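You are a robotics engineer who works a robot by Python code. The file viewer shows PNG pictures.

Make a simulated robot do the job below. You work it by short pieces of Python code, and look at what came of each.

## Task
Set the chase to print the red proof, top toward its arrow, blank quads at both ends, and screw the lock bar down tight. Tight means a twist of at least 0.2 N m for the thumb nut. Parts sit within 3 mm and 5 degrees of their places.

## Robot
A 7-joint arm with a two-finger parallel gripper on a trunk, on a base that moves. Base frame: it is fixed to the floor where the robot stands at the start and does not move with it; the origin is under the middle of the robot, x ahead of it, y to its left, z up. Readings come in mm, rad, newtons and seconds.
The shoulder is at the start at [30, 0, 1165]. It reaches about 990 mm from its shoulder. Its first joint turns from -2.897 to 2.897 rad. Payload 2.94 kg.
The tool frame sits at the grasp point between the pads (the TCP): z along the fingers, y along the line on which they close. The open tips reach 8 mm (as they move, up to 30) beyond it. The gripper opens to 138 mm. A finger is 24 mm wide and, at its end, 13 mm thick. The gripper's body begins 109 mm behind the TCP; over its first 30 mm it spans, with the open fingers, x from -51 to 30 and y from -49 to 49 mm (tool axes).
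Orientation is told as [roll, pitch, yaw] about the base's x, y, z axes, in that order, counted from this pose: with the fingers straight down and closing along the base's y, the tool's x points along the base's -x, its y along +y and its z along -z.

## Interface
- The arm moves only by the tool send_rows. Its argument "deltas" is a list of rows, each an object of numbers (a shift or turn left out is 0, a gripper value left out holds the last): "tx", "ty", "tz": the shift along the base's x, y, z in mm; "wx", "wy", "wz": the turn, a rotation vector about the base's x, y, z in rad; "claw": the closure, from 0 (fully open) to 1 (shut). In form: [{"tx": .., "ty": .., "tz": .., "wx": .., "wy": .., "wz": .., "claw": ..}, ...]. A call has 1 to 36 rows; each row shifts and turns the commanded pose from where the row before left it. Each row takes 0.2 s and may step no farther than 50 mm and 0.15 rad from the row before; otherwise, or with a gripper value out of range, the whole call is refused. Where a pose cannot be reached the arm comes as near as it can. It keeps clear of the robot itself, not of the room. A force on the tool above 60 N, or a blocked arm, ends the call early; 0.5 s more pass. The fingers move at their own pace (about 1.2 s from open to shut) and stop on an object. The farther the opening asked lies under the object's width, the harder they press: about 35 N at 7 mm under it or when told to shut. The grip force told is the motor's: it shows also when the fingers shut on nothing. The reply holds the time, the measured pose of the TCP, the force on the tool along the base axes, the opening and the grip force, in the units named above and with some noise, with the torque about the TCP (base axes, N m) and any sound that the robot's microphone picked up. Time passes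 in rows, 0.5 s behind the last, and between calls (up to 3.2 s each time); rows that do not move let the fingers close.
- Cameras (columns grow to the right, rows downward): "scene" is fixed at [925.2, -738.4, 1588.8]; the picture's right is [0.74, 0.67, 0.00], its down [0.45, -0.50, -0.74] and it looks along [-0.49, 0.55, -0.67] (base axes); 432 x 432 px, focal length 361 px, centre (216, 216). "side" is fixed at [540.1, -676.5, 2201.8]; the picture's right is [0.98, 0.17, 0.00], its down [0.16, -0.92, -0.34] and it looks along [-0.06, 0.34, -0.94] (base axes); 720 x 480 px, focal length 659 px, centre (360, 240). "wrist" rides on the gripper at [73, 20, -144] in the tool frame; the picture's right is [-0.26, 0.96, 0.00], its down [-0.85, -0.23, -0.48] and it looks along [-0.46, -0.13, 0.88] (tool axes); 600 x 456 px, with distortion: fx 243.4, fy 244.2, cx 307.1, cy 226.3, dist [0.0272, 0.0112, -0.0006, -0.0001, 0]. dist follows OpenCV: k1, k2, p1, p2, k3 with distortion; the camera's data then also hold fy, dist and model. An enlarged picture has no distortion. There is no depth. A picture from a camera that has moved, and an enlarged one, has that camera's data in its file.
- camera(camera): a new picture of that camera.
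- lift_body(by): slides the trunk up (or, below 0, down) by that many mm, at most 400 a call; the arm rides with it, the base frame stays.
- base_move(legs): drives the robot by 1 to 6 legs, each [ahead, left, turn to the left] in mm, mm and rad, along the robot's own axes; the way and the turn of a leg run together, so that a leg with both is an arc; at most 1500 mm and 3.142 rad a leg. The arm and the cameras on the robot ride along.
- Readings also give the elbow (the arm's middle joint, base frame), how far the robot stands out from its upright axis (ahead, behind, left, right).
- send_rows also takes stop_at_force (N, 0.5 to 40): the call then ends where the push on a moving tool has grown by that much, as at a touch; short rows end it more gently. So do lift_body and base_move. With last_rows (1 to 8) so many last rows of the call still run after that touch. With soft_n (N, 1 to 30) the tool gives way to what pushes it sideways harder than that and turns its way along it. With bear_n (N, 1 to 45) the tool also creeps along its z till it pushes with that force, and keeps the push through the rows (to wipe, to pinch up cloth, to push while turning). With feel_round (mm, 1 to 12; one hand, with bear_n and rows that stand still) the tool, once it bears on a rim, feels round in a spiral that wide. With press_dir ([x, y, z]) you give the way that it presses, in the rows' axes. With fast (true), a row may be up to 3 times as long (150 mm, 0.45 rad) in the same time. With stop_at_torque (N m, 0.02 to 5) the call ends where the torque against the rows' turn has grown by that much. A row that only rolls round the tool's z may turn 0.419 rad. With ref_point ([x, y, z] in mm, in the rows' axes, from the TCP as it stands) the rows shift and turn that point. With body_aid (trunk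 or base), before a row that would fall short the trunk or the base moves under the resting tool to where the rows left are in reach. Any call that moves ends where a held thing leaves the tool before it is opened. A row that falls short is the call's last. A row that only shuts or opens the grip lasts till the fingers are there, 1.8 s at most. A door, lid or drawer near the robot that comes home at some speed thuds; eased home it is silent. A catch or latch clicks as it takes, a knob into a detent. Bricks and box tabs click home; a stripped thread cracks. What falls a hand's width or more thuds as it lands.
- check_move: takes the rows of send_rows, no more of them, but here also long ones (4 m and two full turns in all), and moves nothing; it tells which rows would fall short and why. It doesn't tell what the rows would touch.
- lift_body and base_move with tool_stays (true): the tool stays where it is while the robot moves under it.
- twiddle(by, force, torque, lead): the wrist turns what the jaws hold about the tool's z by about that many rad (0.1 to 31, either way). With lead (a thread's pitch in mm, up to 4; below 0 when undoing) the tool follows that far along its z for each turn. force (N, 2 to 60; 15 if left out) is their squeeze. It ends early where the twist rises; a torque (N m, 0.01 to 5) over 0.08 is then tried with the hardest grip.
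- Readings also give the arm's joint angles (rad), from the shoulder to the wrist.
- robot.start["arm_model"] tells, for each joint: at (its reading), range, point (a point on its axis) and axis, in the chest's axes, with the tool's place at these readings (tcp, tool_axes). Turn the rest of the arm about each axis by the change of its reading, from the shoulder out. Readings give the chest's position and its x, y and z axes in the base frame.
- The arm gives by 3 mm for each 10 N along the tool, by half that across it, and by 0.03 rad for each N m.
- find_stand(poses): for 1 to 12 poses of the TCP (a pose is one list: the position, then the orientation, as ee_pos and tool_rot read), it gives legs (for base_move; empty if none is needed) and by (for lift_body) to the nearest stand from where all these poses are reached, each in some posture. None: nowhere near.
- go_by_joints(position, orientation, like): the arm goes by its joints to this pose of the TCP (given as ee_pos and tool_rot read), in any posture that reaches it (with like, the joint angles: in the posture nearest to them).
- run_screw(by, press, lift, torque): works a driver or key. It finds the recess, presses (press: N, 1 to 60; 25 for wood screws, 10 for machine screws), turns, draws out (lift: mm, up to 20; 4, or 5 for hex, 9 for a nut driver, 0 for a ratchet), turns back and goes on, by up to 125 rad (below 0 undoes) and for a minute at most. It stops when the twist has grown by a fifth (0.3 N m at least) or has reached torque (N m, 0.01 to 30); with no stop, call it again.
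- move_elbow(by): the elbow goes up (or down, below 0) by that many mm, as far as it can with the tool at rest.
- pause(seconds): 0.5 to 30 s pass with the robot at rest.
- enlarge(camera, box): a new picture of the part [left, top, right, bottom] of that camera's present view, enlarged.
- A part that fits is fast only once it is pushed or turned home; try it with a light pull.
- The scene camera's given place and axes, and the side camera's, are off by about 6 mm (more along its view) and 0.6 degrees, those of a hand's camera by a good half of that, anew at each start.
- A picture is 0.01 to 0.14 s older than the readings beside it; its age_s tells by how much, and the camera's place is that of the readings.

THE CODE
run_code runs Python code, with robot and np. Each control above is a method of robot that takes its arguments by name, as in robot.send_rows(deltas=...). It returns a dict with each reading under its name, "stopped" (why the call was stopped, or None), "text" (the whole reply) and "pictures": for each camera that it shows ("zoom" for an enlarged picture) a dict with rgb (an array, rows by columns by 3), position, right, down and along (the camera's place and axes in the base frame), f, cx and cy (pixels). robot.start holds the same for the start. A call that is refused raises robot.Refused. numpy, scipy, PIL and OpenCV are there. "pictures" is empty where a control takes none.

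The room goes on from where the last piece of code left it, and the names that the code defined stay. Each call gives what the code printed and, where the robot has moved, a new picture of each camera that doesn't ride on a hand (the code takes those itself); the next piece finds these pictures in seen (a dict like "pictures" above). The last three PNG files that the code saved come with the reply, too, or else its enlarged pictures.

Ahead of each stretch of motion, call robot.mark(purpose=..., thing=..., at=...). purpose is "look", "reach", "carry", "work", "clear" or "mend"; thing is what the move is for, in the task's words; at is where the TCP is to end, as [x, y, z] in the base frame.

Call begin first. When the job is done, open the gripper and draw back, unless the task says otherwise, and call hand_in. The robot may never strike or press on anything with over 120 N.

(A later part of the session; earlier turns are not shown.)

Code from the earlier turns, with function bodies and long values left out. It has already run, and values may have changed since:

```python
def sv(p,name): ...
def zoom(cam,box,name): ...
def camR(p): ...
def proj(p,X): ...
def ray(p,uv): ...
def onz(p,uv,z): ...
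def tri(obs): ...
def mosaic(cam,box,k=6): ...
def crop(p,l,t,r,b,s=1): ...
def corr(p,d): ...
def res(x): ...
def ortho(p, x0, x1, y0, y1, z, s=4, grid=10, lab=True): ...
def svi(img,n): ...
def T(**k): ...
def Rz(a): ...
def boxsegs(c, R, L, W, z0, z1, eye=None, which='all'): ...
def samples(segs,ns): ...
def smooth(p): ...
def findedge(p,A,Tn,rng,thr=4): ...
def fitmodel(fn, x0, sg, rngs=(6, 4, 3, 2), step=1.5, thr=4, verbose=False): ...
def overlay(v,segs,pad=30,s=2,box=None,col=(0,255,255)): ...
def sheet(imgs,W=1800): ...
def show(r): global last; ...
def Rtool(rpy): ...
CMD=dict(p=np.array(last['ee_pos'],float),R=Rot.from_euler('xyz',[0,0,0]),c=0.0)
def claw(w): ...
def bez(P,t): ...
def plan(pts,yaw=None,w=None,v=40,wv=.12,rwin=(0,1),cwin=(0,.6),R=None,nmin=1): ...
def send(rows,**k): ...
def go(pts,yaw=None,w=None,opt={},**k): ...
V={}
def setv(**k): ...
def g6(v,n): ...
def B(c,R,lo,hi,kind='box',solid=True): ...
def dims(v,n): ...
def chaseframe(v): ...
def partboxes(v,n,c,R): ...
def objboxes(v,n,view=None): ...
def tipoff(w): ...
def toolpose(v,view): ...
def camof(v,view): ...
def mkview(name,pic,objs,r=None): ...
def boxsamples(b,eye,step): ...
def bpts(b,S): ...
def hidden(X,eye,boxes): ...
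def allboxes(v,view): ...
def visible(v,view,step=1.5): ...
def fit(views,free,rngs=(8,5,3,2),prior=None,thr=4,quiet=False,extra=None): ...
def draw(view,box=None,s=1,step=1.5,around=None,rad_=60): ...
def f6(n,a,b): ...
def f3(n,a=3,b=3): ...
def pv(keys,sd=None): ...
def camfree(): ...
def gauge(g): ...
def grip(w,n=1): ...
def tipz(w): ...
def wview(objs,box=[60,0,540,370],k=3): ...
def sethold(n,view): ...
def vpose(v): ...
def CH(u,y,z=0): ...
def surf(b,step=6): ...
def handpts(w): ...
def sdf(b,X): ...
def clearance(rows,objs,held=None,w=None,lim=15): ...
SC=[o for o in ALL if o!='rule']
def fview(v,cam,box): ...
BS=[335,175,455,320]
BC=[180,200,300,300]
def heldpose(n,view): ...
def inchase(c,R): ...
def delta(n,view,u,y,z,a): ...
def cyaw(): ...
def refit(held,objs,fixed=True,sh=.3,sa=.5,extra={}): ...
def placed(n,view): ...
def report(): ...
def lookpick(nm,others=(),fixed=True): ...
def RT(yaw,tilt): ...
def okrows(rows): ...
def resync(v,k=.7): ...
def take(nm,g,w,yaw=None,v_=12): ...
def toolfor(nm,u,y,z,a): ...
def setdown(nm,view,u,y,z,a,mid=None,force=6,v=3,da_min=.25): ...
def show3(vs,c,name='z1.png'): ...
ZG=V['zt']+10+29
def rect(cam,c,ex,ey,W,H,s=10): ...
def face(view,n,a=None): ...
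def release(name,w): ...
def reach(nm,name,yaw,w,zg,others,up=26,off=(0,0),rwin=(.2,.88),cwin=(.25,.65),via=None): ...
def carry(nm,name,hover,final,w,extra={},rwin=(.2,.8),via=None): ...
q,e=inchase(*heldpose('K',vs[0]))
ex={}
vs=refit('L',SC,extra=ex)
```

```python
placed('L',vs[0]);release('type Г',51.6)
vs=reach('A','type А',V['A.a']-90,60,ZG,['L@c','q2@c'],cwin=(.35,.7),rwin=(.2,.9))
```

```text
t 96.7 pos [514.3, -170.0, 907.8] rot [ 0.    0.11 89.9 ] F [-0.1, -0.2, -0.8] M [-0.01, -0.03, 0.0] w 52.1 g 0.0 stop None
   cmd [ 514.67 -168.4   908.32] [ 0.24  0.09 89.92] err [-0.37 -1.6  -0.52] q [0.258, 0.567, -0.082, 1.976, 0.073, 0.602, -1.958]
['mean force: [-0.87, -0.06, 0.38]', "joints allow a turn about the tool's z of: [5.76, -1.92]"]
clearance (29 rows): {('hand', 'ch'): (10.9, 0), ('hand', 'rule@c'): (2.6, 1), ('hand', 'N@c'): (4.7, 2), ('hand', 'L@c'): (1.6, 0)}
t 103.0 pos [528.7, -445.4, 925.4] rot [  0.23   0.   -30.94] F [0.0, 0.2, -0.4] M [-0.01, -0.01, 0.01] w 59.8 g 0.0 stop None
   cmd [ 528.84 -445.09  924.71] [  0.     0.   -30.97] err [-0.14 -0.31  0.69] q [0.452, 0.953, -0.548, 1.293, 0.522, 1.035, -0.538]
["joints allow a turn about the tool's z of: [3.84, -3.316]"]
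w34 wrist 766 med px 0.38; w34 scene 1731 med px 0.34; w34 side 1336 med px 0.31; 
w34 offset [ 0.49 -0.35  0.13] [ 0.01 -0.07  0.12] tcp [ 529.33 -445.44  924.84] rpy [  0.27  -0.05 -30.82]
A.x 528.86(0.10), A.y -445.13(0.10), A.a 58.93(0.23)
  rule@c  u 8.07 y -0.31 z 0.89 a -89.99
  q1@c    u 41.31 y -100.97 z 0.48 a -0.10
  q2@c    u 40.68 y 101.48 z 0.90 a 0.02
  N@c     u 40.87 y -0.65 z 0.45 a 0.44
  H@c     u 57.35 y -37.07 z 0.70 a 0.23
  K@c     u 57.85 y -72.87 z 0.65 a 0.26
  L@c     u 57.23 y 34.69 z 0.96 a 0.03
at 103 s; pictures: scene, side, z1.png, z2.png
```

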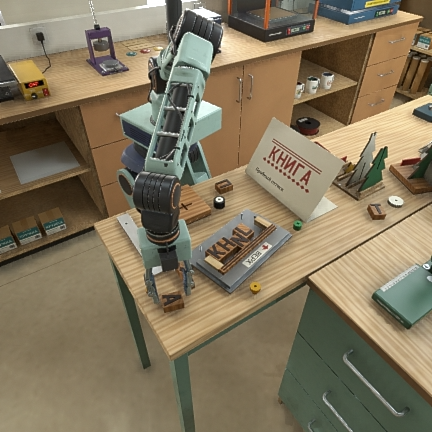

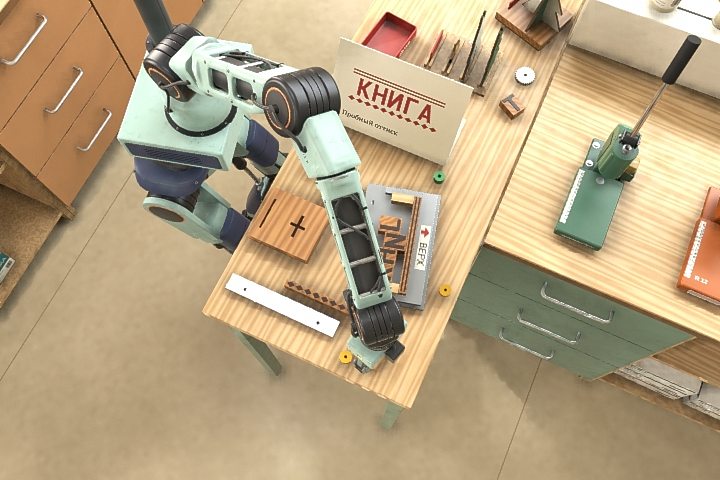

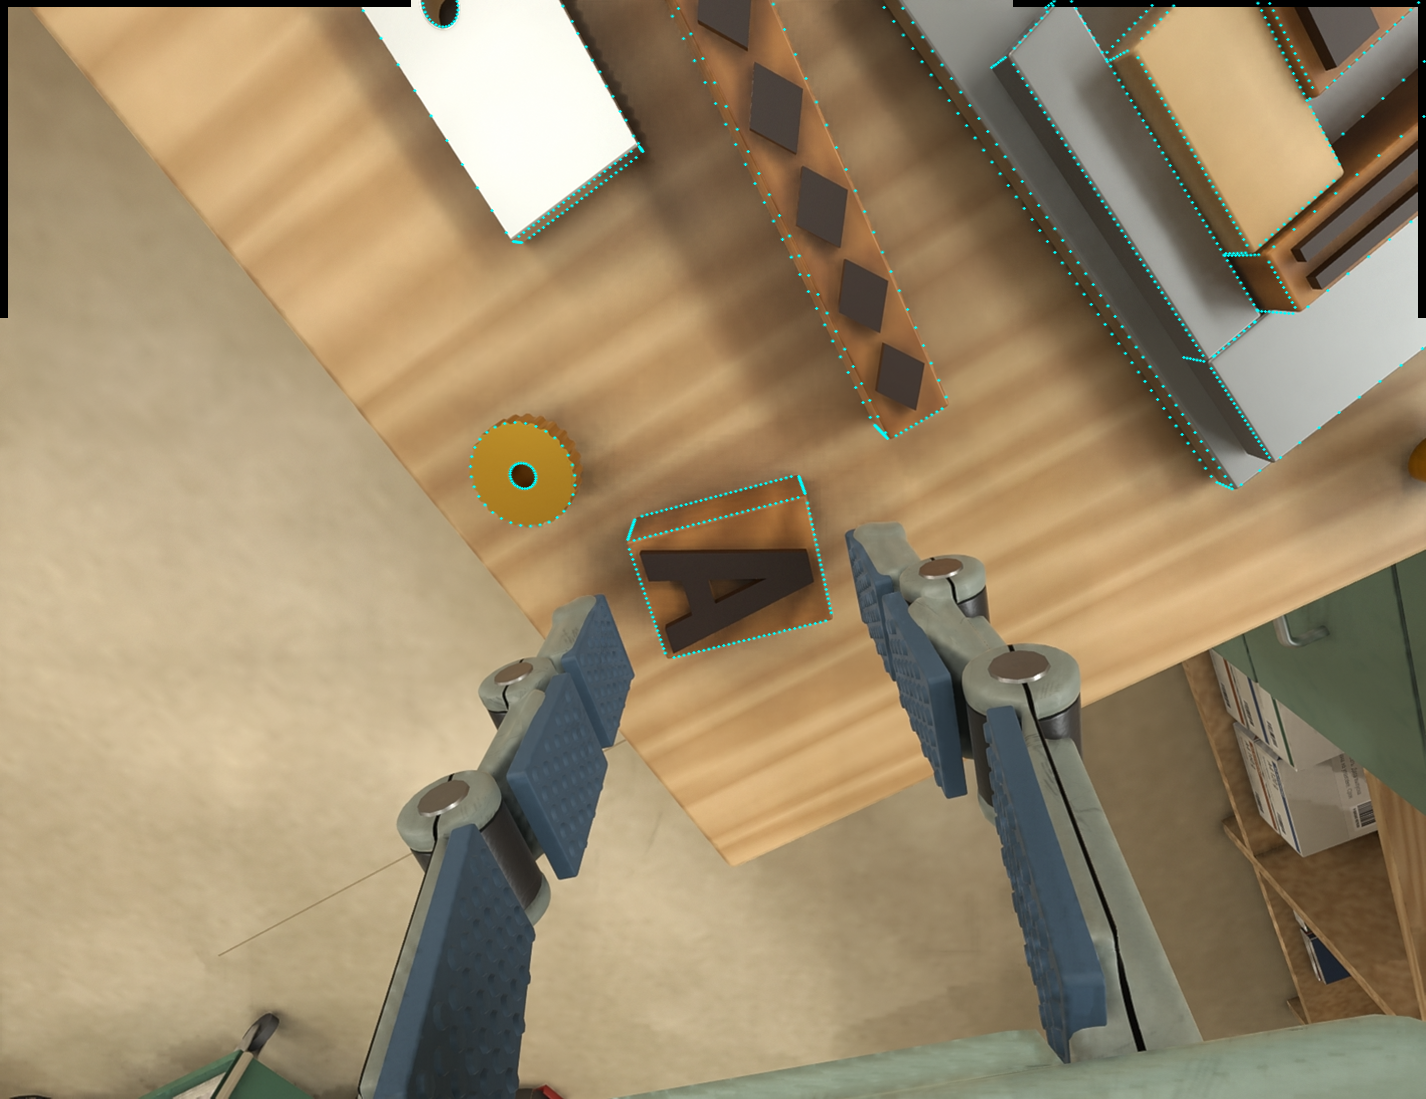

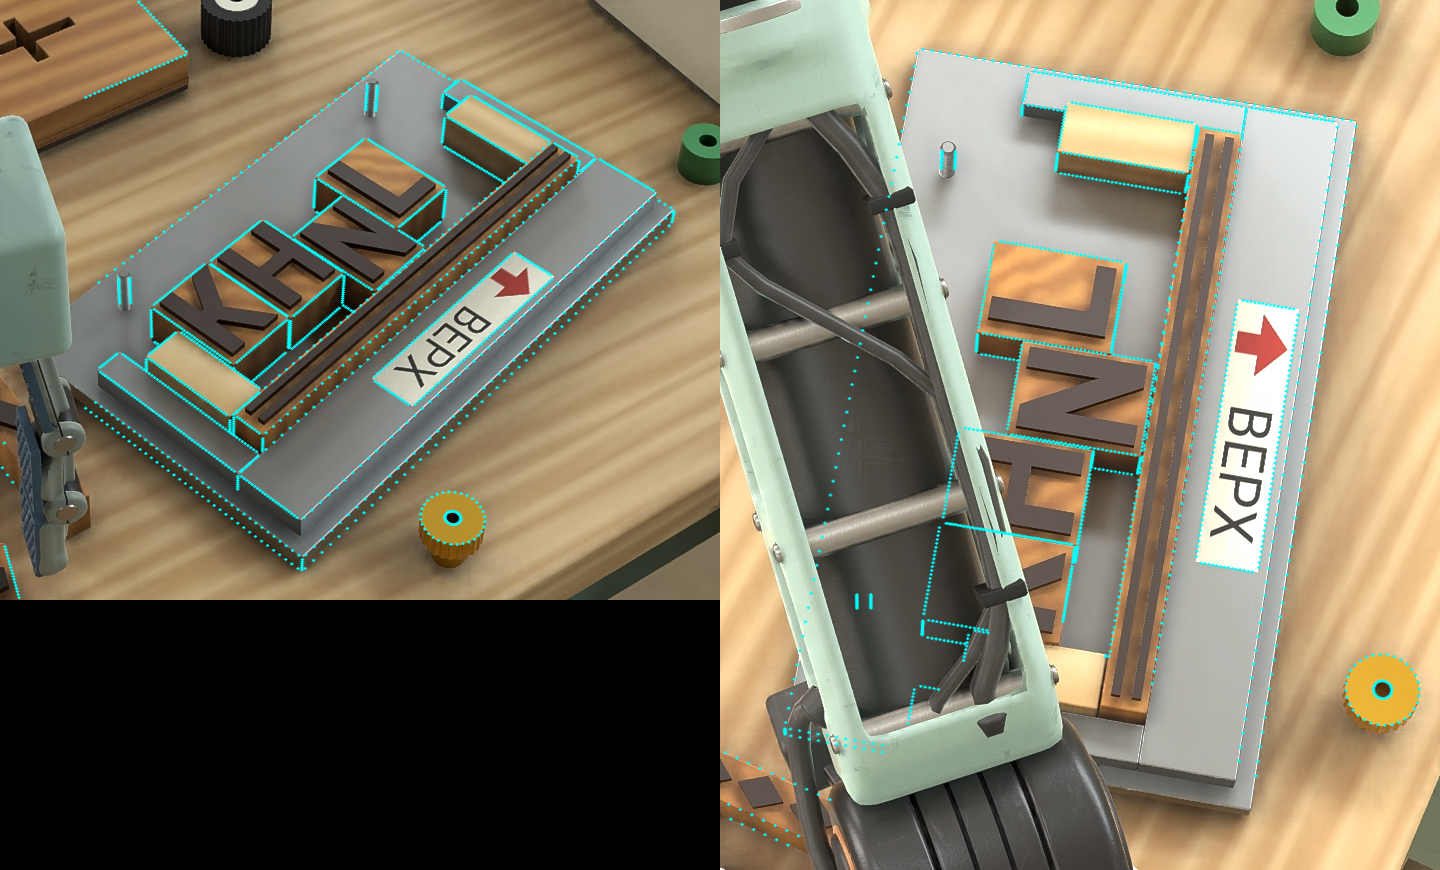

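```python
vg=take('A',[V['A.x'],V['A.y'],ZG],42);V['h_A.5']=90.
ex={}
for o in('N@c','H@c','K@c','q1@c','L@c','q2@c'):ex.update(f3(o,1,1));V[o+'.z']=.65
vs=carry('A','type А',(57.4,72.3,27,0),(57.2,72.3,.5,0),48,extra=ex);report()
```

```text
t 104.9 pos [528.1, -446.9, 896.7] rot [  0.23   0.06 -30.94] F [0.5, 0.9, -1.5] M [0.01, 0.01, 0.01] w 48.0 g 20.9 stop None
   cmd [ 528.86 -445.13  898.71] [  0.     0.   -30.97] err [-0.76 -1.77 -2.01] q [0.463, 0.991, -0.529, 1.297, 0.534, 0.993, -0.545]
['mean force: [0.33, 0.16, 0.06]', "joints allow a turn about the tool's z of: [3.84, -3.316]"]
w35 wrist 630 med px 0.36; 
w35 offset [ 0.05 -0.32 -0.65] [ 0.04 -0.05  0.12] tcp [ 528.92 -445.45  898.06] rpy [  0.29   0.04 -30.82]
A.x 529.01(0.10), A.y -445.13(0.12), A.a 58.89(0.24)
hold A [ -0.06   0.12 -38.35  -0.04   0.29  89.71]
clearance (17 rows): {('held', 'L@c'): (5.2, 16), ('held', 'q2@c'): (7.1, 16)}
t 108.6 pos [515.2, -130.2, 934.4] rot [  0.     0.   -90.58] F [-0.3, 0.5, 0.8] M [0.0, -0.04, 0.0] w 48.0 g 20.6 stop None
   cmd [ 514.62 -130.11  934.26] [  0.29   0.04 -90.36] err [ 0.58 -0.09  0.14] q [-0.408, 0.649, -0.815, 2.009, 0.682, 0.777, 0.763]
["joints allow a turn about the tool's z of: [2.618, -5.236]"]
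w36 wrist 1368 med px 0.33; w36 scene 1821 med px 0.31; w36 side 1703 med px 0.24; 
w36 offset [-0.04  0.39 -0.69] [ 0.13 -0.06  0.13] tcp [ 514.59 -129.71  933.57] rpy [  0.06   0.13 -90.45]
in hand [ -0.16   0.14 -38.07  -0.09   0.16  89.81] in chase [57.58 72.85 26.59] [ 0.04  0.1  -0.28]
  rule@c  u 8.07 y -0.31 z 0.89 a -89.99
  q1@c    u 41.27 y -101.17 z 0.65 a 0.22
  q2@c    u 40.92 y 101.45 z 0.65 a -0.03
  N@c     u 41.05 y -1.23 z 0.65 a 0.59
  H@c     u 57.29 y -37.38 z 0.65 a 0.34
  K@c     u 57.81 y -73.33 z 0.65 a 0.39
  L@c     u 57.25 y 34.84 z 0.65 a 0.24
at 109 s; pictures: scene, side, z1.png
```

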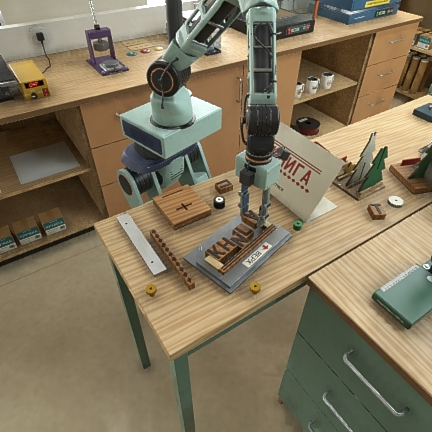

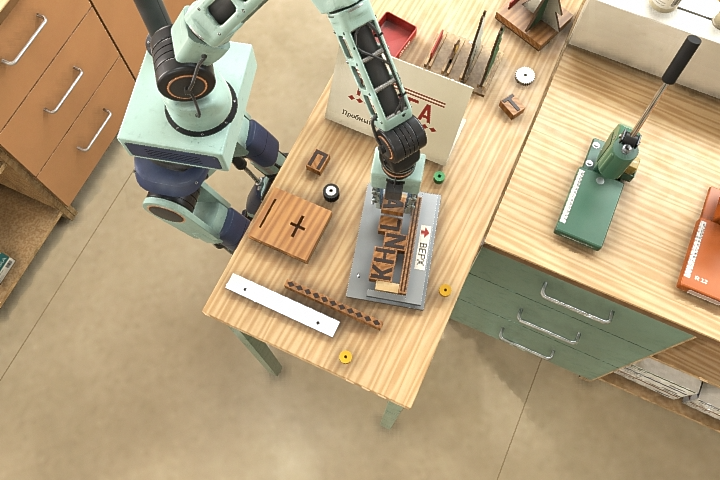

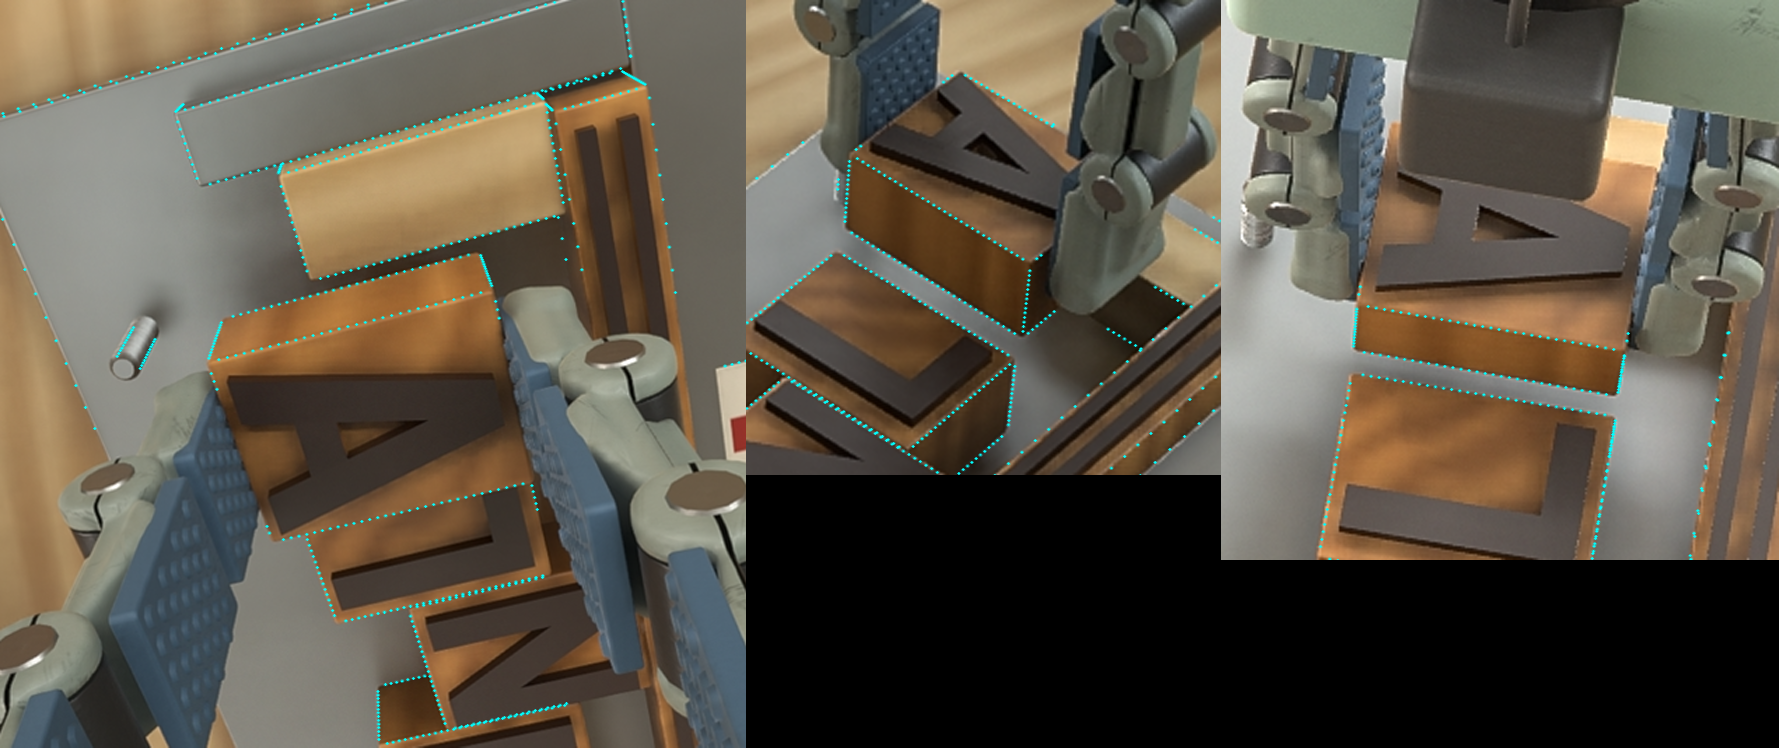

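```python
r=setdown('A',vs[0],57.2,72.1,.7,0,mid=[(57.3,72.1,24.5),(57.2,72.1,20)],v=4,force=4)
vs=refit('A',SC);q,e=inchase(*heldpose('A',vs[0]))
ZD=V['zt']+13.5+28.3
if q[2]<1.5 and q[0]>56:
    placed('A',vs[0]);release('type А',51.6)
    vs=reach('dia','diamond border',V['dia.a'],25,ZD,['A@c','L@c','q2@c'],cwin=(.4,.75),rwin=(.3,.9),up=22)
else: show3(vs,heldpose('A',vs[0])[0])
```

```text
delta [  0.38  -0.75 -25.89] 0.28290076579708057
t 110.7 pos [513.7, -131.5, 908.1] rot [  0.29  -0.23 -89.95] F [0.2, -0.4, -1.2] M [-0.01, 0.0, 0.0] w 48.0 g 21.0 stop None
   cmd [ 515.   -130.86  908.37] [  0.29   0.04 -90.07] err [-1.3  -0.64 -0.27] q [-0.372, 0.689, -0.761, 2.025, 0.73, 0.714, 0.716]
["joints allow a turn about the tool's z of: [2.618, -5.236]"]
w37 wrist 1117 med px 0.36; w37 scene 1786 med px 0.33; w37 side 1649 med px 0.25; 
w37 offset [-1.1   0.42 -0.38] [-0.01 -0.03  0.06] tcp [ 513.9  -130.44  907.99] rpy [  0.32  -0.24 -89.89]
in hand [ -0.09   0.1  -38.    -0.32   0.12  89.76] in chase [58.12 71.81  1.08] [-0.56 -0.2   0.22]
t 111.3 pos [514.0, -131.4, 908.1] rot [  0.29  -0.23 -89.95] F [-0.1, -0.2, -0.1] M [0.0, 0.01, 0.02] w 52.2 g 0.1 stop None
   cmd [ 515.   -130.86  908.37] [  0.29   0.04 -90.07] err [-1.   -0.54 -0.27] q [-0.372, 0.689, -0.761, 2.023, 0.73, 0.714, 0.716]
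['mean force: [-0.26, -0.01, 0.26]', "joints allow a turn about the tool's z of: [2.618, -5.236]"]
clearance (21 rows): {('hand', 'ch'): (4.9, 0), ('hand', 'rule@c'): (2.3, 2), ('hand', 'q2@c'): (7.8, 0), ('hand', 'L@c'): (7.0, 2), ('hand', 'A@c'): (1.0, 2)}
t 115.8 pos [424.6, -356.2, 922.7] rot [  0.17   0.11 -14.61] F [-0.4, 0.1, -0.8] M [0.02, 0.01, 0.01] w 24.6 g 0.0 stop None
   cmd [ 426.32 -356.21  923.51] [  0.     0.   -14.69] err [-1.72  0.01 -0.81] q [0.375, 0.642, -0.52, 1.883, 0.461, 0.74, -0.902]
["joints allow a turn about the tool's z of: [4.363, -3.316]"]
w38 wrist 898 med px 0.42; w38 scene 1985 med px 0.31; w38 side 1950 med px 0.29; 
w38 offset [-0.74 -0.29 -0.05] [-0.07  0.04  0.09] tcp [ 425.58 -356.5   923.45] rpy [  0.1    0.14 -14.52]
dia.x 426.27(0.11), dia.y -356.18(0.07), dia.a -14.66(0.05)
  rule@c  u 8.07 y -0.31 z 0.89 a -89.99
  q1@c    u 41.27 y -101.17 z 0.65 a 0.22
  q2@c    u 40.80 y 101.61 z 0.80 a -0.08
  N@c     u 41.05 y -1.23 z 0.65 a 0.59
  H@c     u 57.29 y -37.38 z 0.65 a 0.34
  K@c     u 57.81 y -73.33 z 0.65 a 0.39
  L@c     u 57.30 y 34.88 z 0.83 a 0.41
  A@c     u 57.92 y 70.74 z 0.80 a 0.08
at 116 s; pictures: scene, side, z1.png, z2.png
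```

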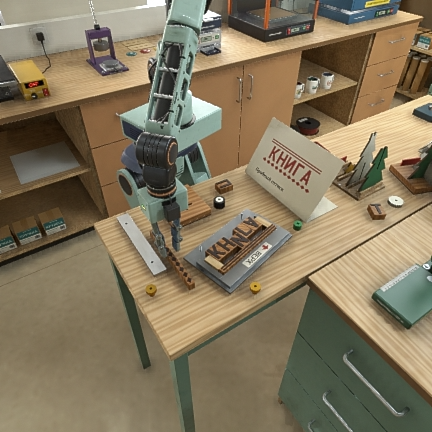

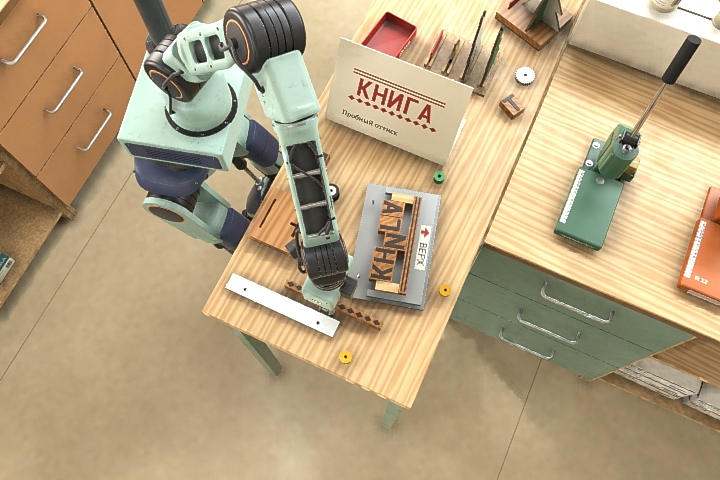

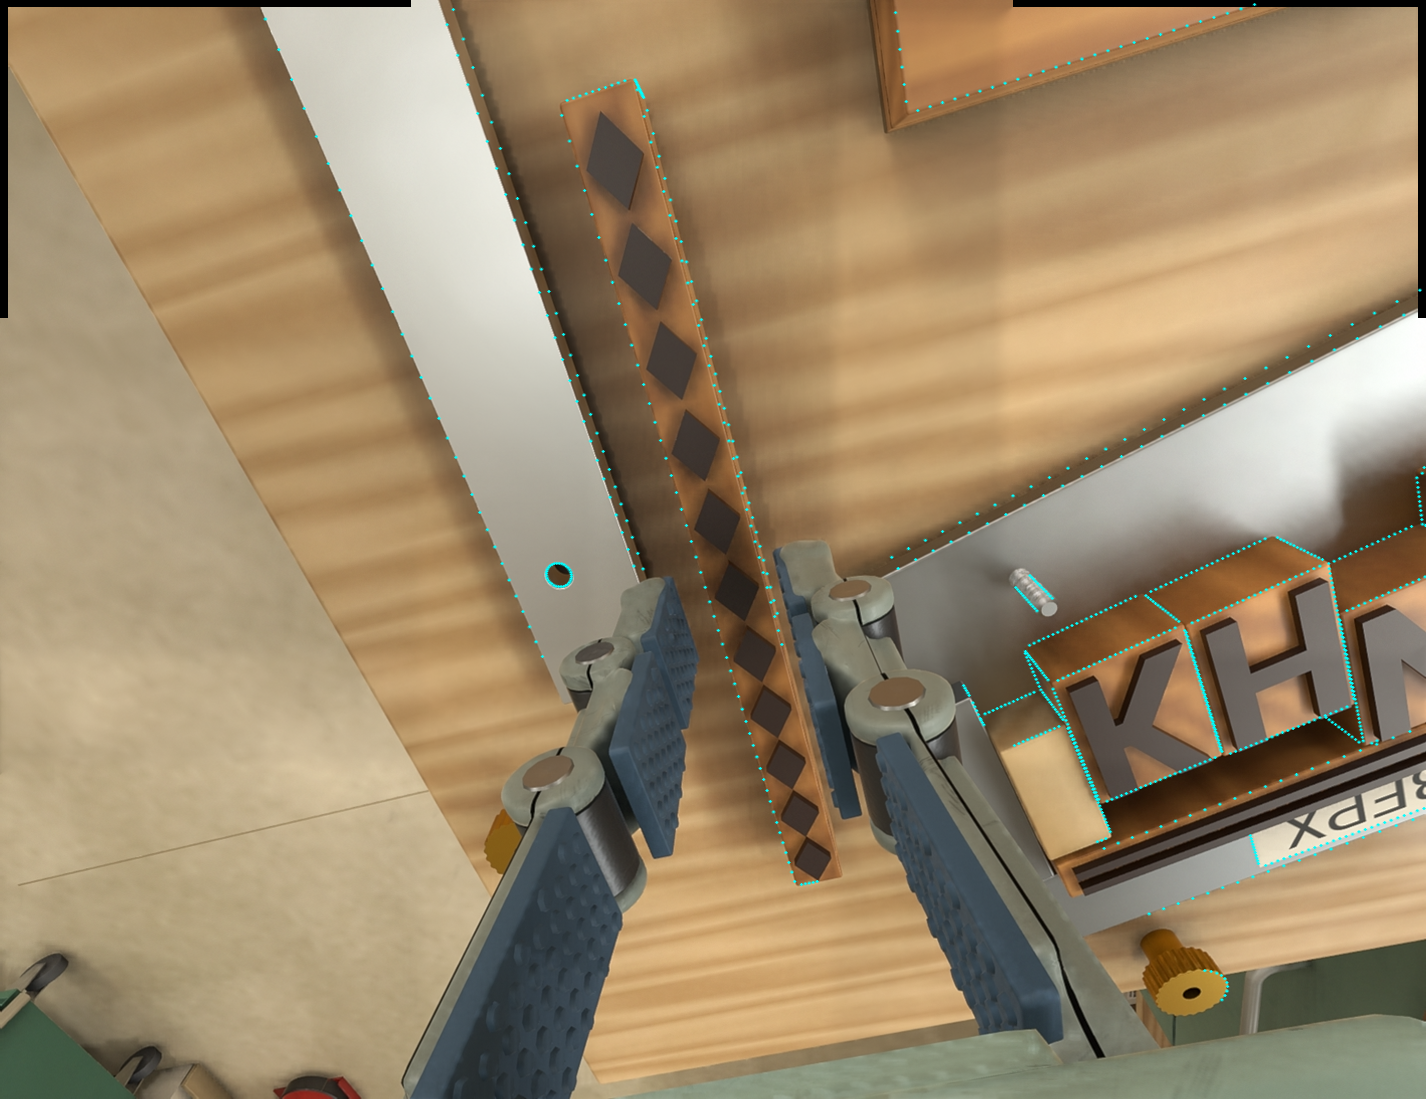

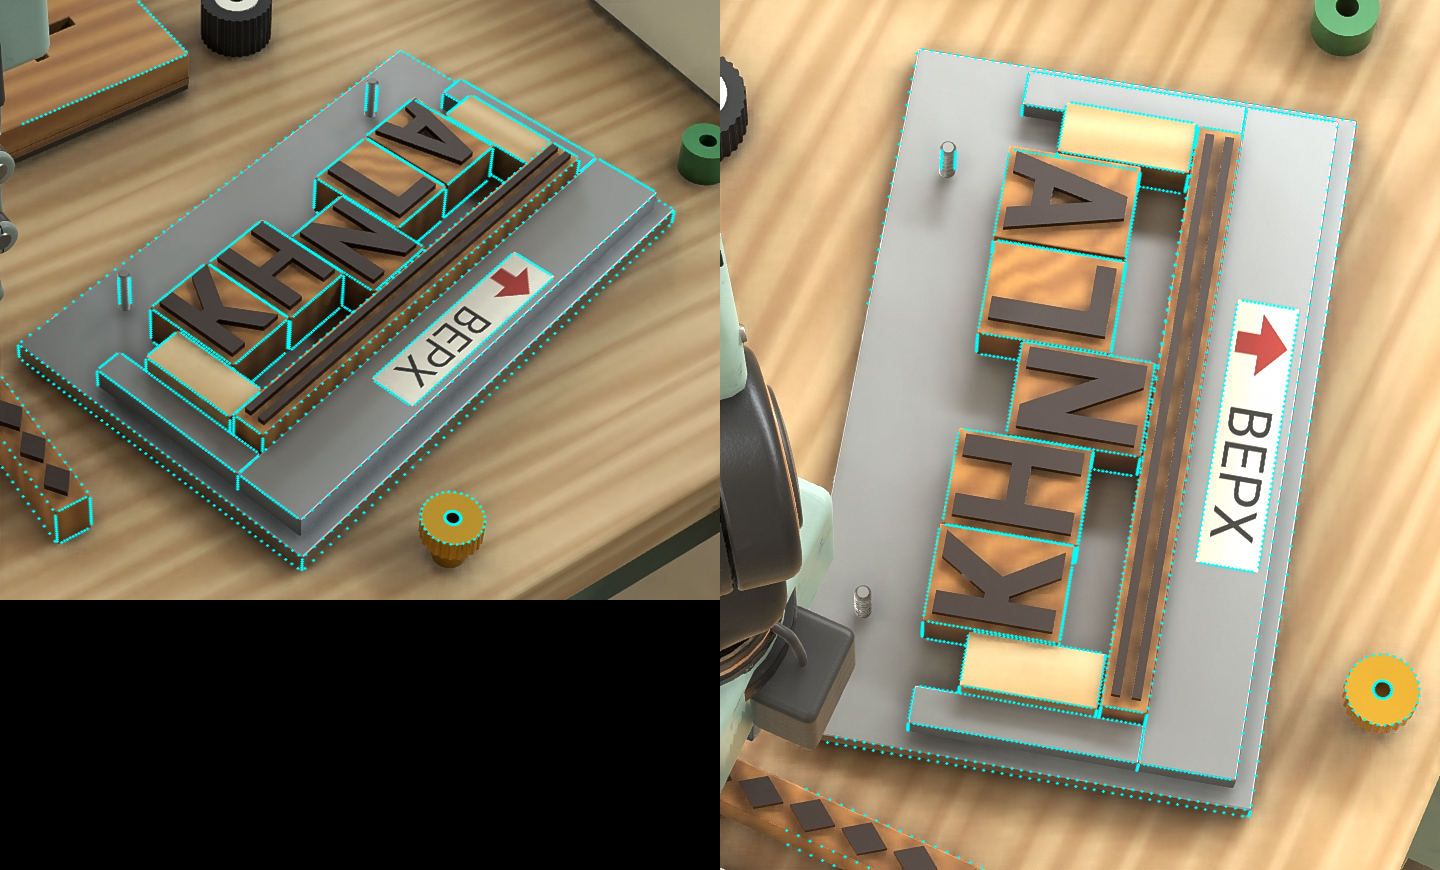

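```python
vg=take('dia',[V['dia.x'],V['dia.y'],ZD],10)
vs=carry('dia','diamond border',(91.2,0,28,-90),(91.2,0,.5,-90),16,rwin=(.25,.8))
svi(draw(vs[0]),'z1.png')
```

```text
t 117.5 pos [426.1, -357.0, 900.8] rot [  0.17   0.11 -14.61] F [0.0, 0.1, 1.3] M [-0.04, 0.07, 0.02] w 16.0 g 21.7 stop None
   cmd [ 426.27 -356.18  901.51] [  0.     0.   -14.69] err [-0.17 -0.82 -0.71] q [0.398, 0.684, -0.49, 1.885, 0.487, 0.695, -0.922]
['mean force: [0.06, -0.19, -0.08]', "joints allow a turn about the tool's z of: [4.363, -3.316]"]
w39 wrist 775 med px 0.44; 
w39 offset [-0.07 -0.16 -0.56] [-0.12  0.05  0.08] tcp [ 426.2  -356.34  900.95] rpy [  0.04   0.13 -14.53]
dia.x 426.24(0.13), dia.y -356.31(0.09), dia.a -14.58(0.07)
hold dia [  0.13   0.01 -41.24  -0.04  -0.13  -0.06]
clearance (23 rows): {('hand', 'ch'): (8.6, 0), ('hand', 'bar'): (6.9, 0), ('held', 'H@c'): (5.8, 22), ('held', 'K@c'): (5.4, 22), ('held', 'L@c'): (5.7, 22), ('held', 'A@c'): (5.3, 22), ('held', 'ch'): (6.8, 22)}
t 122.4 pos [480.9, -203.5, 938.8] rot [  0.06  -0.23 -90.13] F [-0.5, 0.2, 0.3] M [-0.03, 0.03, 0.02] w 16.0 g 21.8 stop None
   cmd [ 480.65 -202.08  938.15] [  0.04   0.13 -90.3 ] err [ 0.25 -1.42  0.65] q [-0.255, 0.632, -0.843, 2.037, 0.681, 0.775, 0.569]
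["joints allow a turn about the tool's z of: [2.793, -5.061]"]
w40 wrist 1464 med px 0.36; w40 scene 1962 med px 0.30; w40 side 1738 med px 0.29; 
w40 offset [ 0.13 -0.21  0.24] [ 0.1   0.01 -0.04] tcp [ 480.78 -202.28  938.39] rpy [  0.04  -0.13 -90.17]
in hand [  0.23   0.09 -41.04  -0.2   -0.12   0.03] in chase [90.98 -0.5  28.43] [ -0.15  -0.26 -89.78]
at 122 s; pictures: scene, side, z1.png
```

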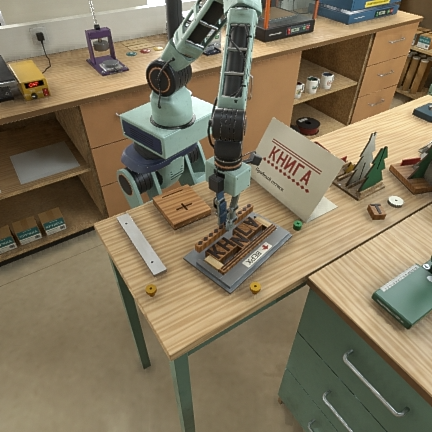

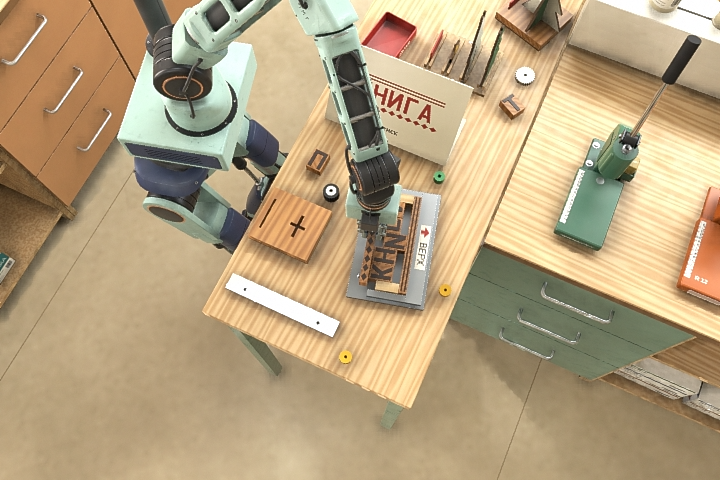

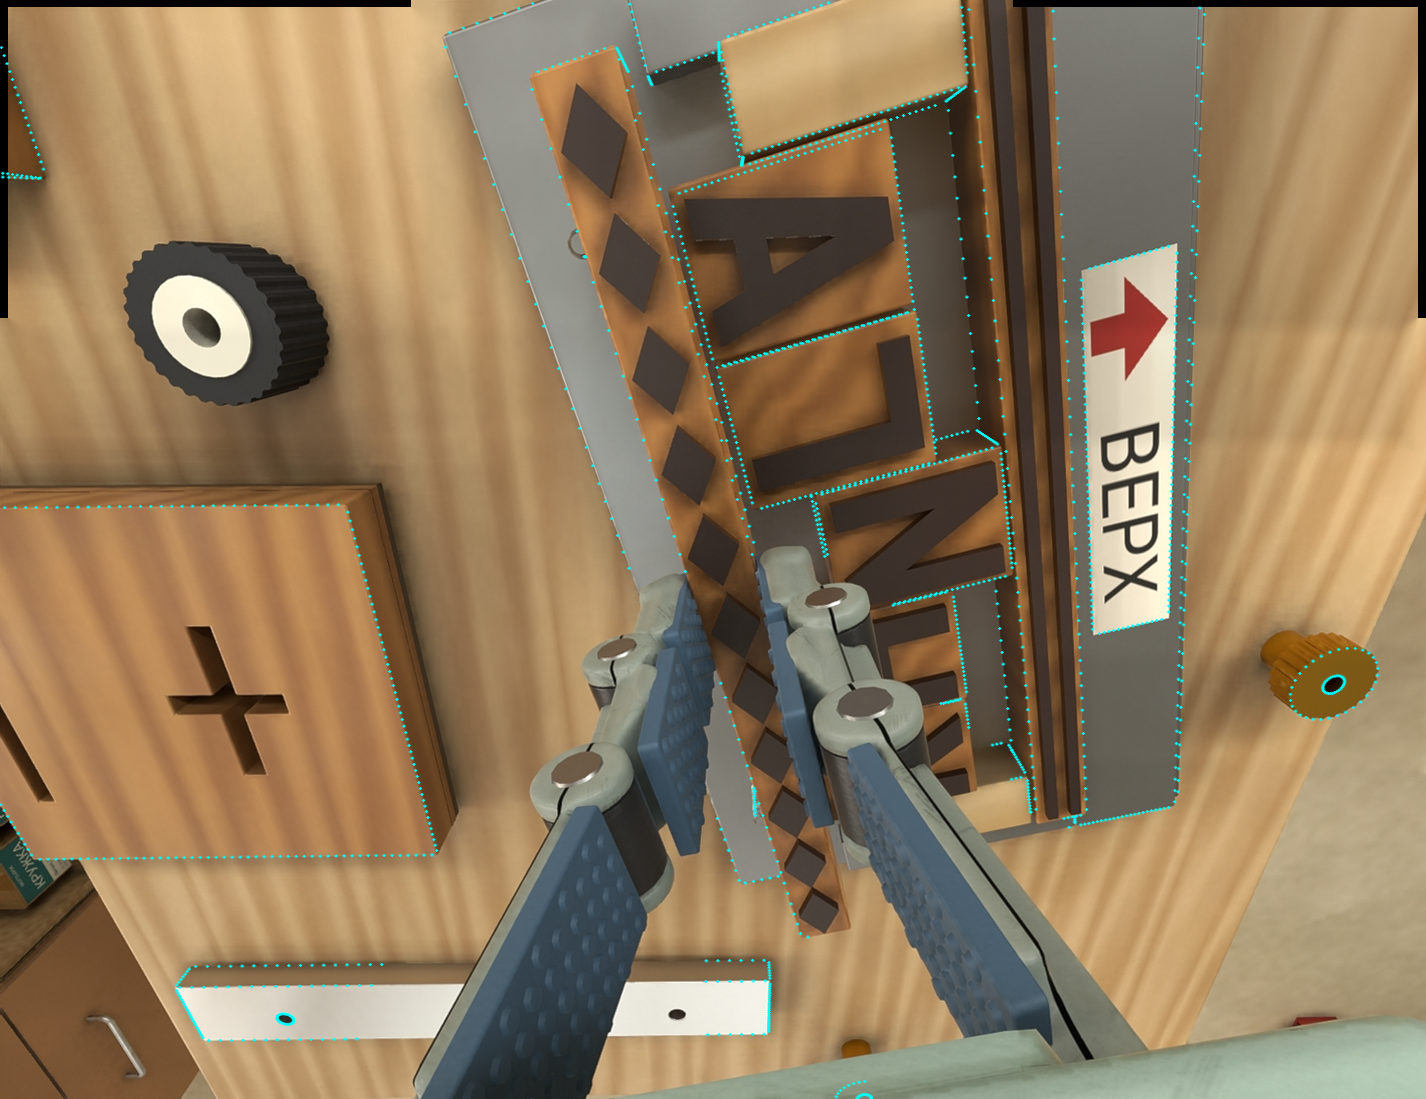

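```python
V['A@c.y']+=1.0
r=setdown('dia',vs[0],90.6,0,.9,-90,mid=[(91.1,0,25),(91.1,0,12)],v=4,force=4,da_min=.3)
vs=refit('dia',SC,extra={**f3('A@c',.5,.5),**f3('K@c',.5,.5)});report()
svi(draw(vs[0]),'z1.png');svi(sheet([draw(vs[1]),draw(vs[2])]),'z2.png')
```

```text
delta [  0.39   0.5  -27.53] 0
t 124.7 pos [480.6, -203.0, 910.9] rot [  0.06   0.06 -90.13] F [0.5, -0.2, 1.8] M [0.22, 0.03, 0.01] w 16.0 g 22.3 stop None
   cmd [ 481.04 -201.58  910.61] [  0.04   0.13 -90.3 ] err [-0.44 -1.42  0.29] q [-0.208, 0.679, -0.782, 2.044, 0.737, 0.721, 0.525]
["joints allow a turn about the tool's z of: [2.793, -5.061]"]
w41 wrist 1320 med px 0.38; w41 scene 1941 med px 0.32; w41 side 1723 med px 0.28; 
w41 offset [-0.17 -0.31  0.26] [-0.13  0.   -0.01] tcp [ 480.87 -201.89  910.87] rpy [  0.05  -0.08 -90.13]
in hand [  0.17   0.06 -41.14   0.18  -0.09  -0.  ] in chase [90.92 -0.    0.82] [  0.24  -0.16 -89.78]
  rule@c  u 8.07 y -0.31 z 0.89 a -89.99
  q1@c    u 41.27 y -101.17 z 0.65 a 0.22
  q2@c    u 40.80 y 101.61 z 0.80 a -0.08
  N@c     u 41.05 y -1.23 z 0.65 a 0.59
  H@c     u 57.29 y -37.38 z 0.65 a 0.34
  K@c     u 57.90 y -73.30 z 0.65 a 0.25
  L@c     u 57.30 y 34.88 z 0.83 a 0.41
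  A@c     u 58.02 y 72.19 z 0.80 a 0.20
at 125 s; pictures: scene, side, z1.png, z2.png
```

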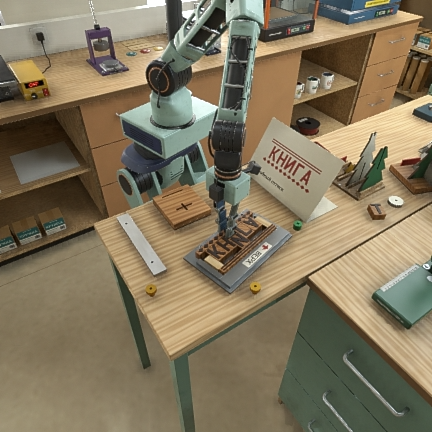

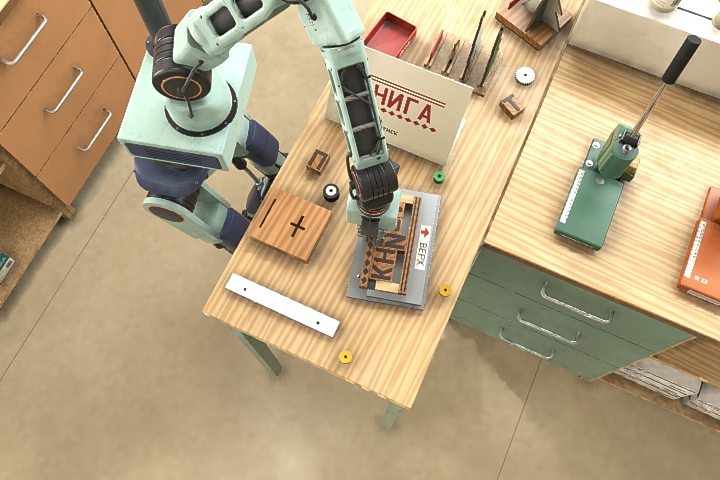

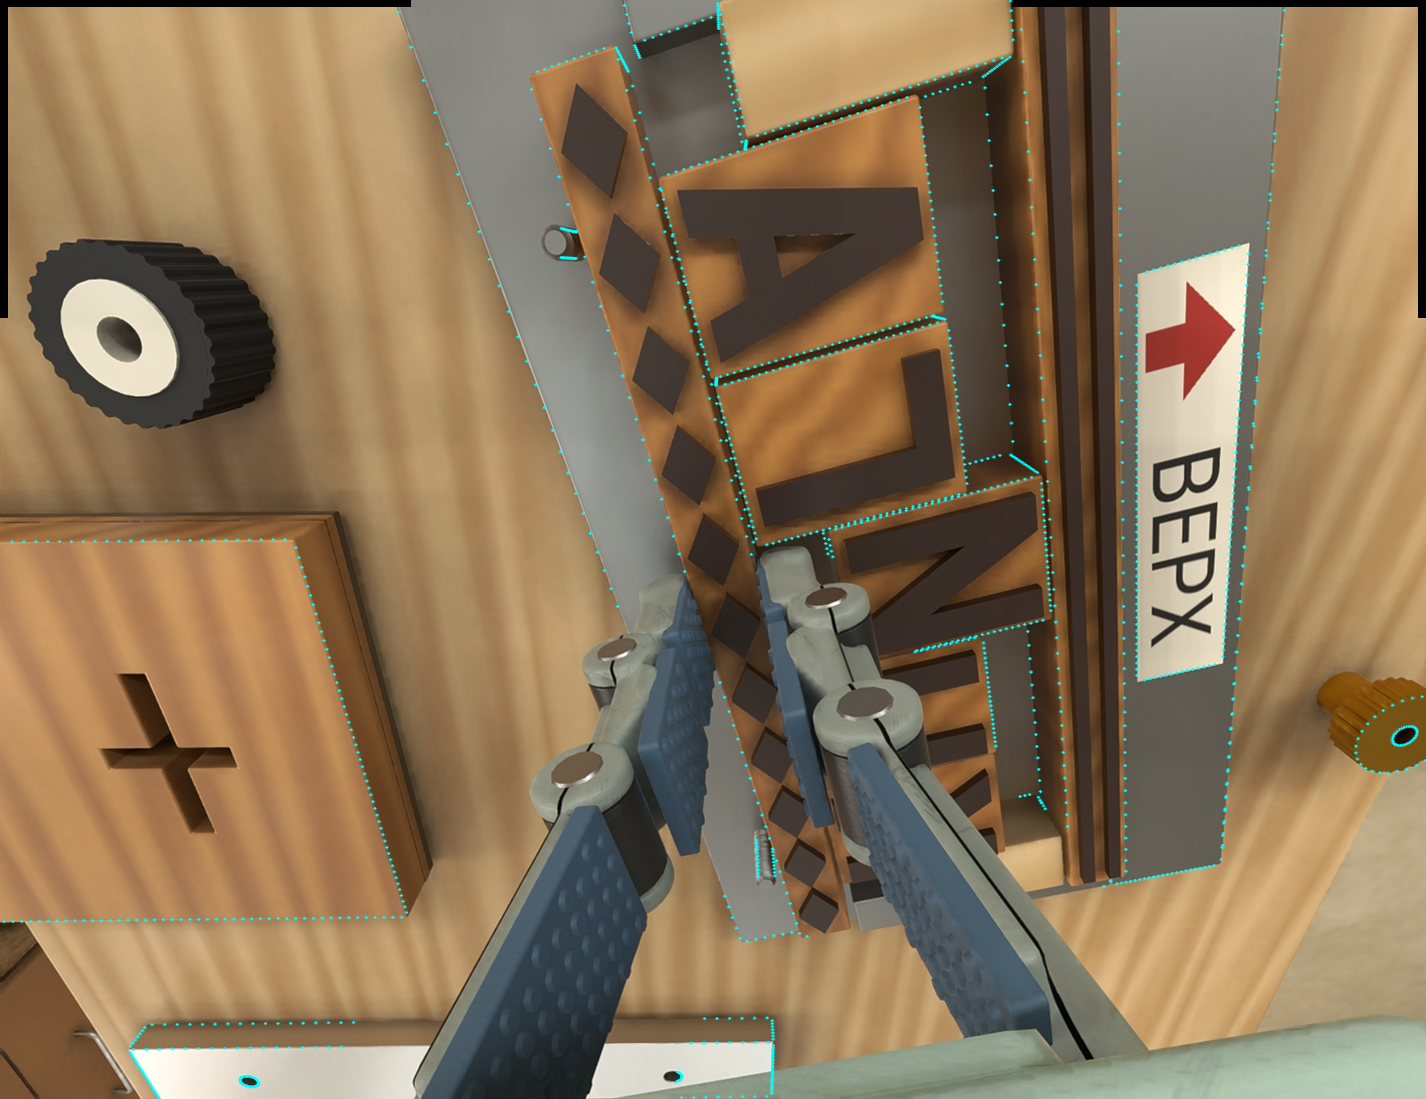

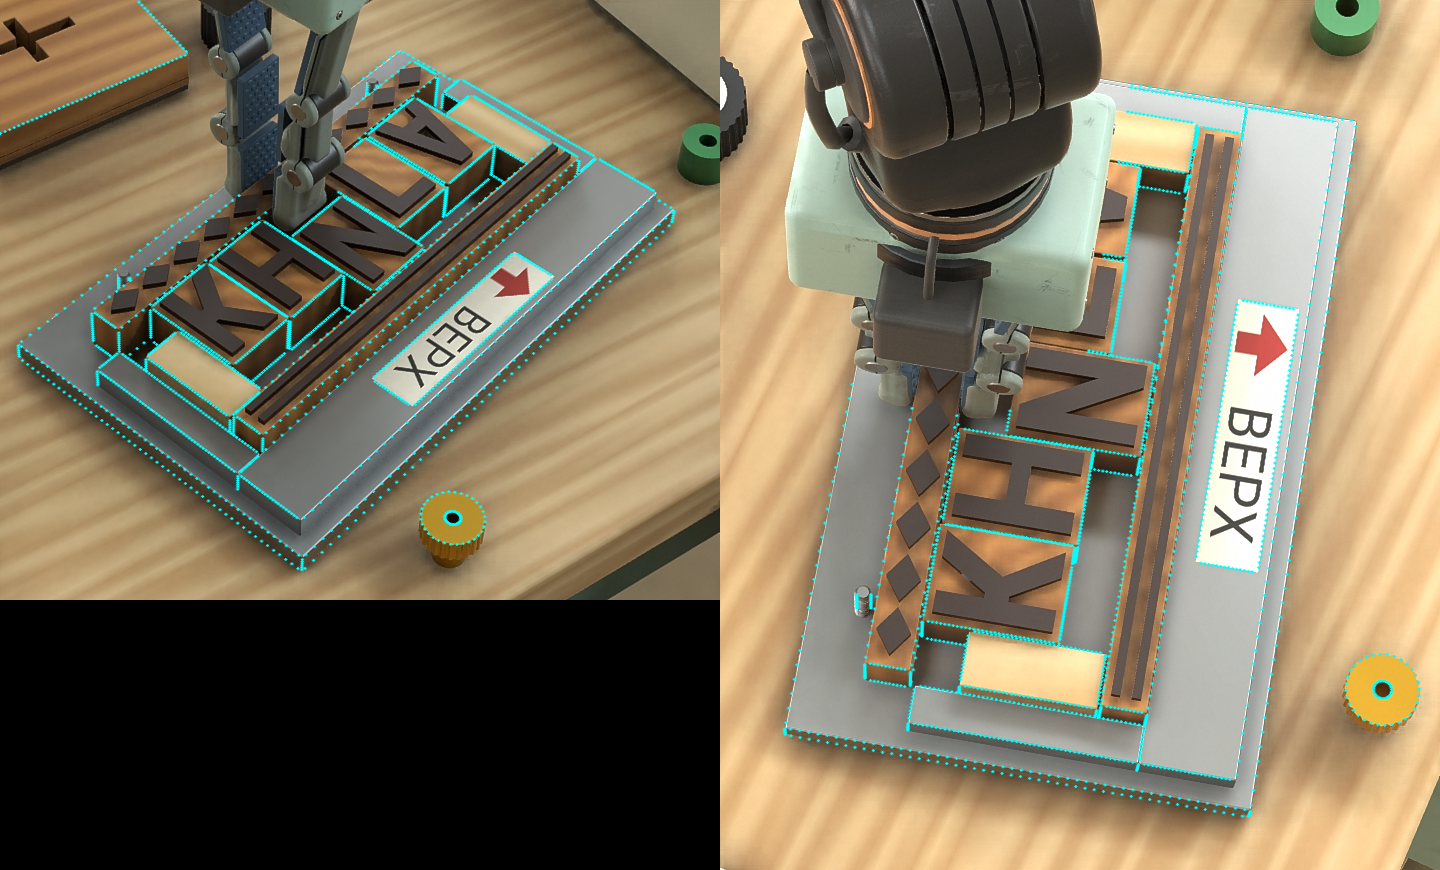

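```python
placed('dia',vs[0]);release('diamond border',20)
p=CMD['p'];b=CH(119,0,6+26.3)
rows=plan([p+[0,0,16],p+[0,0,26],np.r_[b[:2],p[2]+26],b+[0,0,14],b],w=1,cwin=(.35,.7),v=10)
clearance(rows,SC,lim=10);assert okrows(rows)
robot.mark(purpose='work',thing='diamond border (push the line up to the top)',at=list(CH(94.6,0,32.3)))
r=send(rows)
r=go([CH(95,0,32.3)],v=3,opt=dict(stop_at_force=5))
for o,du in(('dia@c',17.6),('K@c',16.6),('H@c',16),('L@c',16),('A@c',16.7)):V[o+'.x']+=du
v=wview(SC);n=v['name']+'.';vs=[v,fview(v,'scene',BC),fview(v,'side',BS)]
f=f6(n,1.5,.003)
for o in SC:
    if '@c' in o:f.update(f3(o,1,.5))
sd=fit(vs,f,rngs=(8,5,3,2));vpose(v);report()
svi(draw(vs[0]),'z1.png');svi(sheet([draw(vs[1]),draw(vs[2])]),'z2.png')
```

```text
t 125.2 pos [480.0, -203.5, 910.8] rot [  0.06   0.06 -90.13] F [0.2, 0.3, -0.2] M [0.03, 0.04, 0.03] w 20.1 g 0.0 stop None
   cmd [ 481.04 -201.58  910.61] [  0.04   0.13 -90.3 ] err [-1.04 -1.92  0.19] q [-0.204, 0.681, -0.778, 2.044, 0.738, 0.719, 0.524]
['mean force: [0.2, 0.43, 0.71]', "joints allow a turn about the tool's z of: [2.793, -5.061]"]
clearance (11 rows): {('hand', 'N@c'): (2.8, 1), ('hand', 'H@c'): (8.2, 1), ('hand', 'L@c'): (4.2, 0), ('hand', 'dia@c'): (1.9, 1), ('hand', 'ch'): (5.8, 10)}
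t 127.7 pos [452.4, -202.7, 900.6] rot [  0.29   0.   -90.18] F [-0.1, 0.2, 0.1] M [-0.04, -0.01, 0.02] w 0.0 g 27.5 stop None
   cmd [ 452.89 -201.94  901.21] [  0.04   0.13 -90.3 ] err [-0.49 -0.76 -0.61] q [-0.173, 0.646, -0.752, 2.136, 0.759, 0.644, 0.457]
["joints allow a turn about the tool's z of: [2.967, -5.061]"]
t 130.2 pos [476.4, -202.6, 900.4] rot [  0.29   0.   -90.18] F [-0.7, -0.7, 0.6] M [-0.02, 0.0, 0.0] w 0.0 g 28.2 stop None
   cmd [ 476.89 -202.09  901.21] [  0.04   0.13 -90.3 ] err [-0.49 -0.51 -0.81] q [-0.199, 0.695, -0.773, 2.063, 0.777, 0.695, 0.487]
["joints allow a turn about the tool's z of: [2.793, -5.061]"]
w42 wrist 1091 med px 0.40; w42 scene 1745 med px 0.39; w42 side 1613 med px 0.29; 
w42 offset [-1.13 -0.24 -0.69] [0.   0.04 0.02] tcp [ 475.76 -202.32  900.52] rpy [  0.24   0.   -90.17]
  rule@c  u 8.30 y -0.23 z 0.89 a -89.92
  q1@c    u 40.81 y -101.13 z 0.65 a 0.09
  q2@c    u 40.53 y 100.53 z 0.80 a -0.15
  N@c     u 40.55 y -0.79 z 0.65 a 0.09
  H@c     u 40.59 y -36.98 z 0.65 a -0.05
  K@c     u 40.65 y -73.01 z 0.65 a -0.10
  L@c     u 41.84 y 35.66 z 0.83 a 0.01
  A@c     u 40.45 y 72.37 z 0.80 a 0.06
  dia@c   u 72.48 y 0.86 z 0.89 a -89.98
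at 130 s; pictures: scene, side, z1.png, z2.png
```

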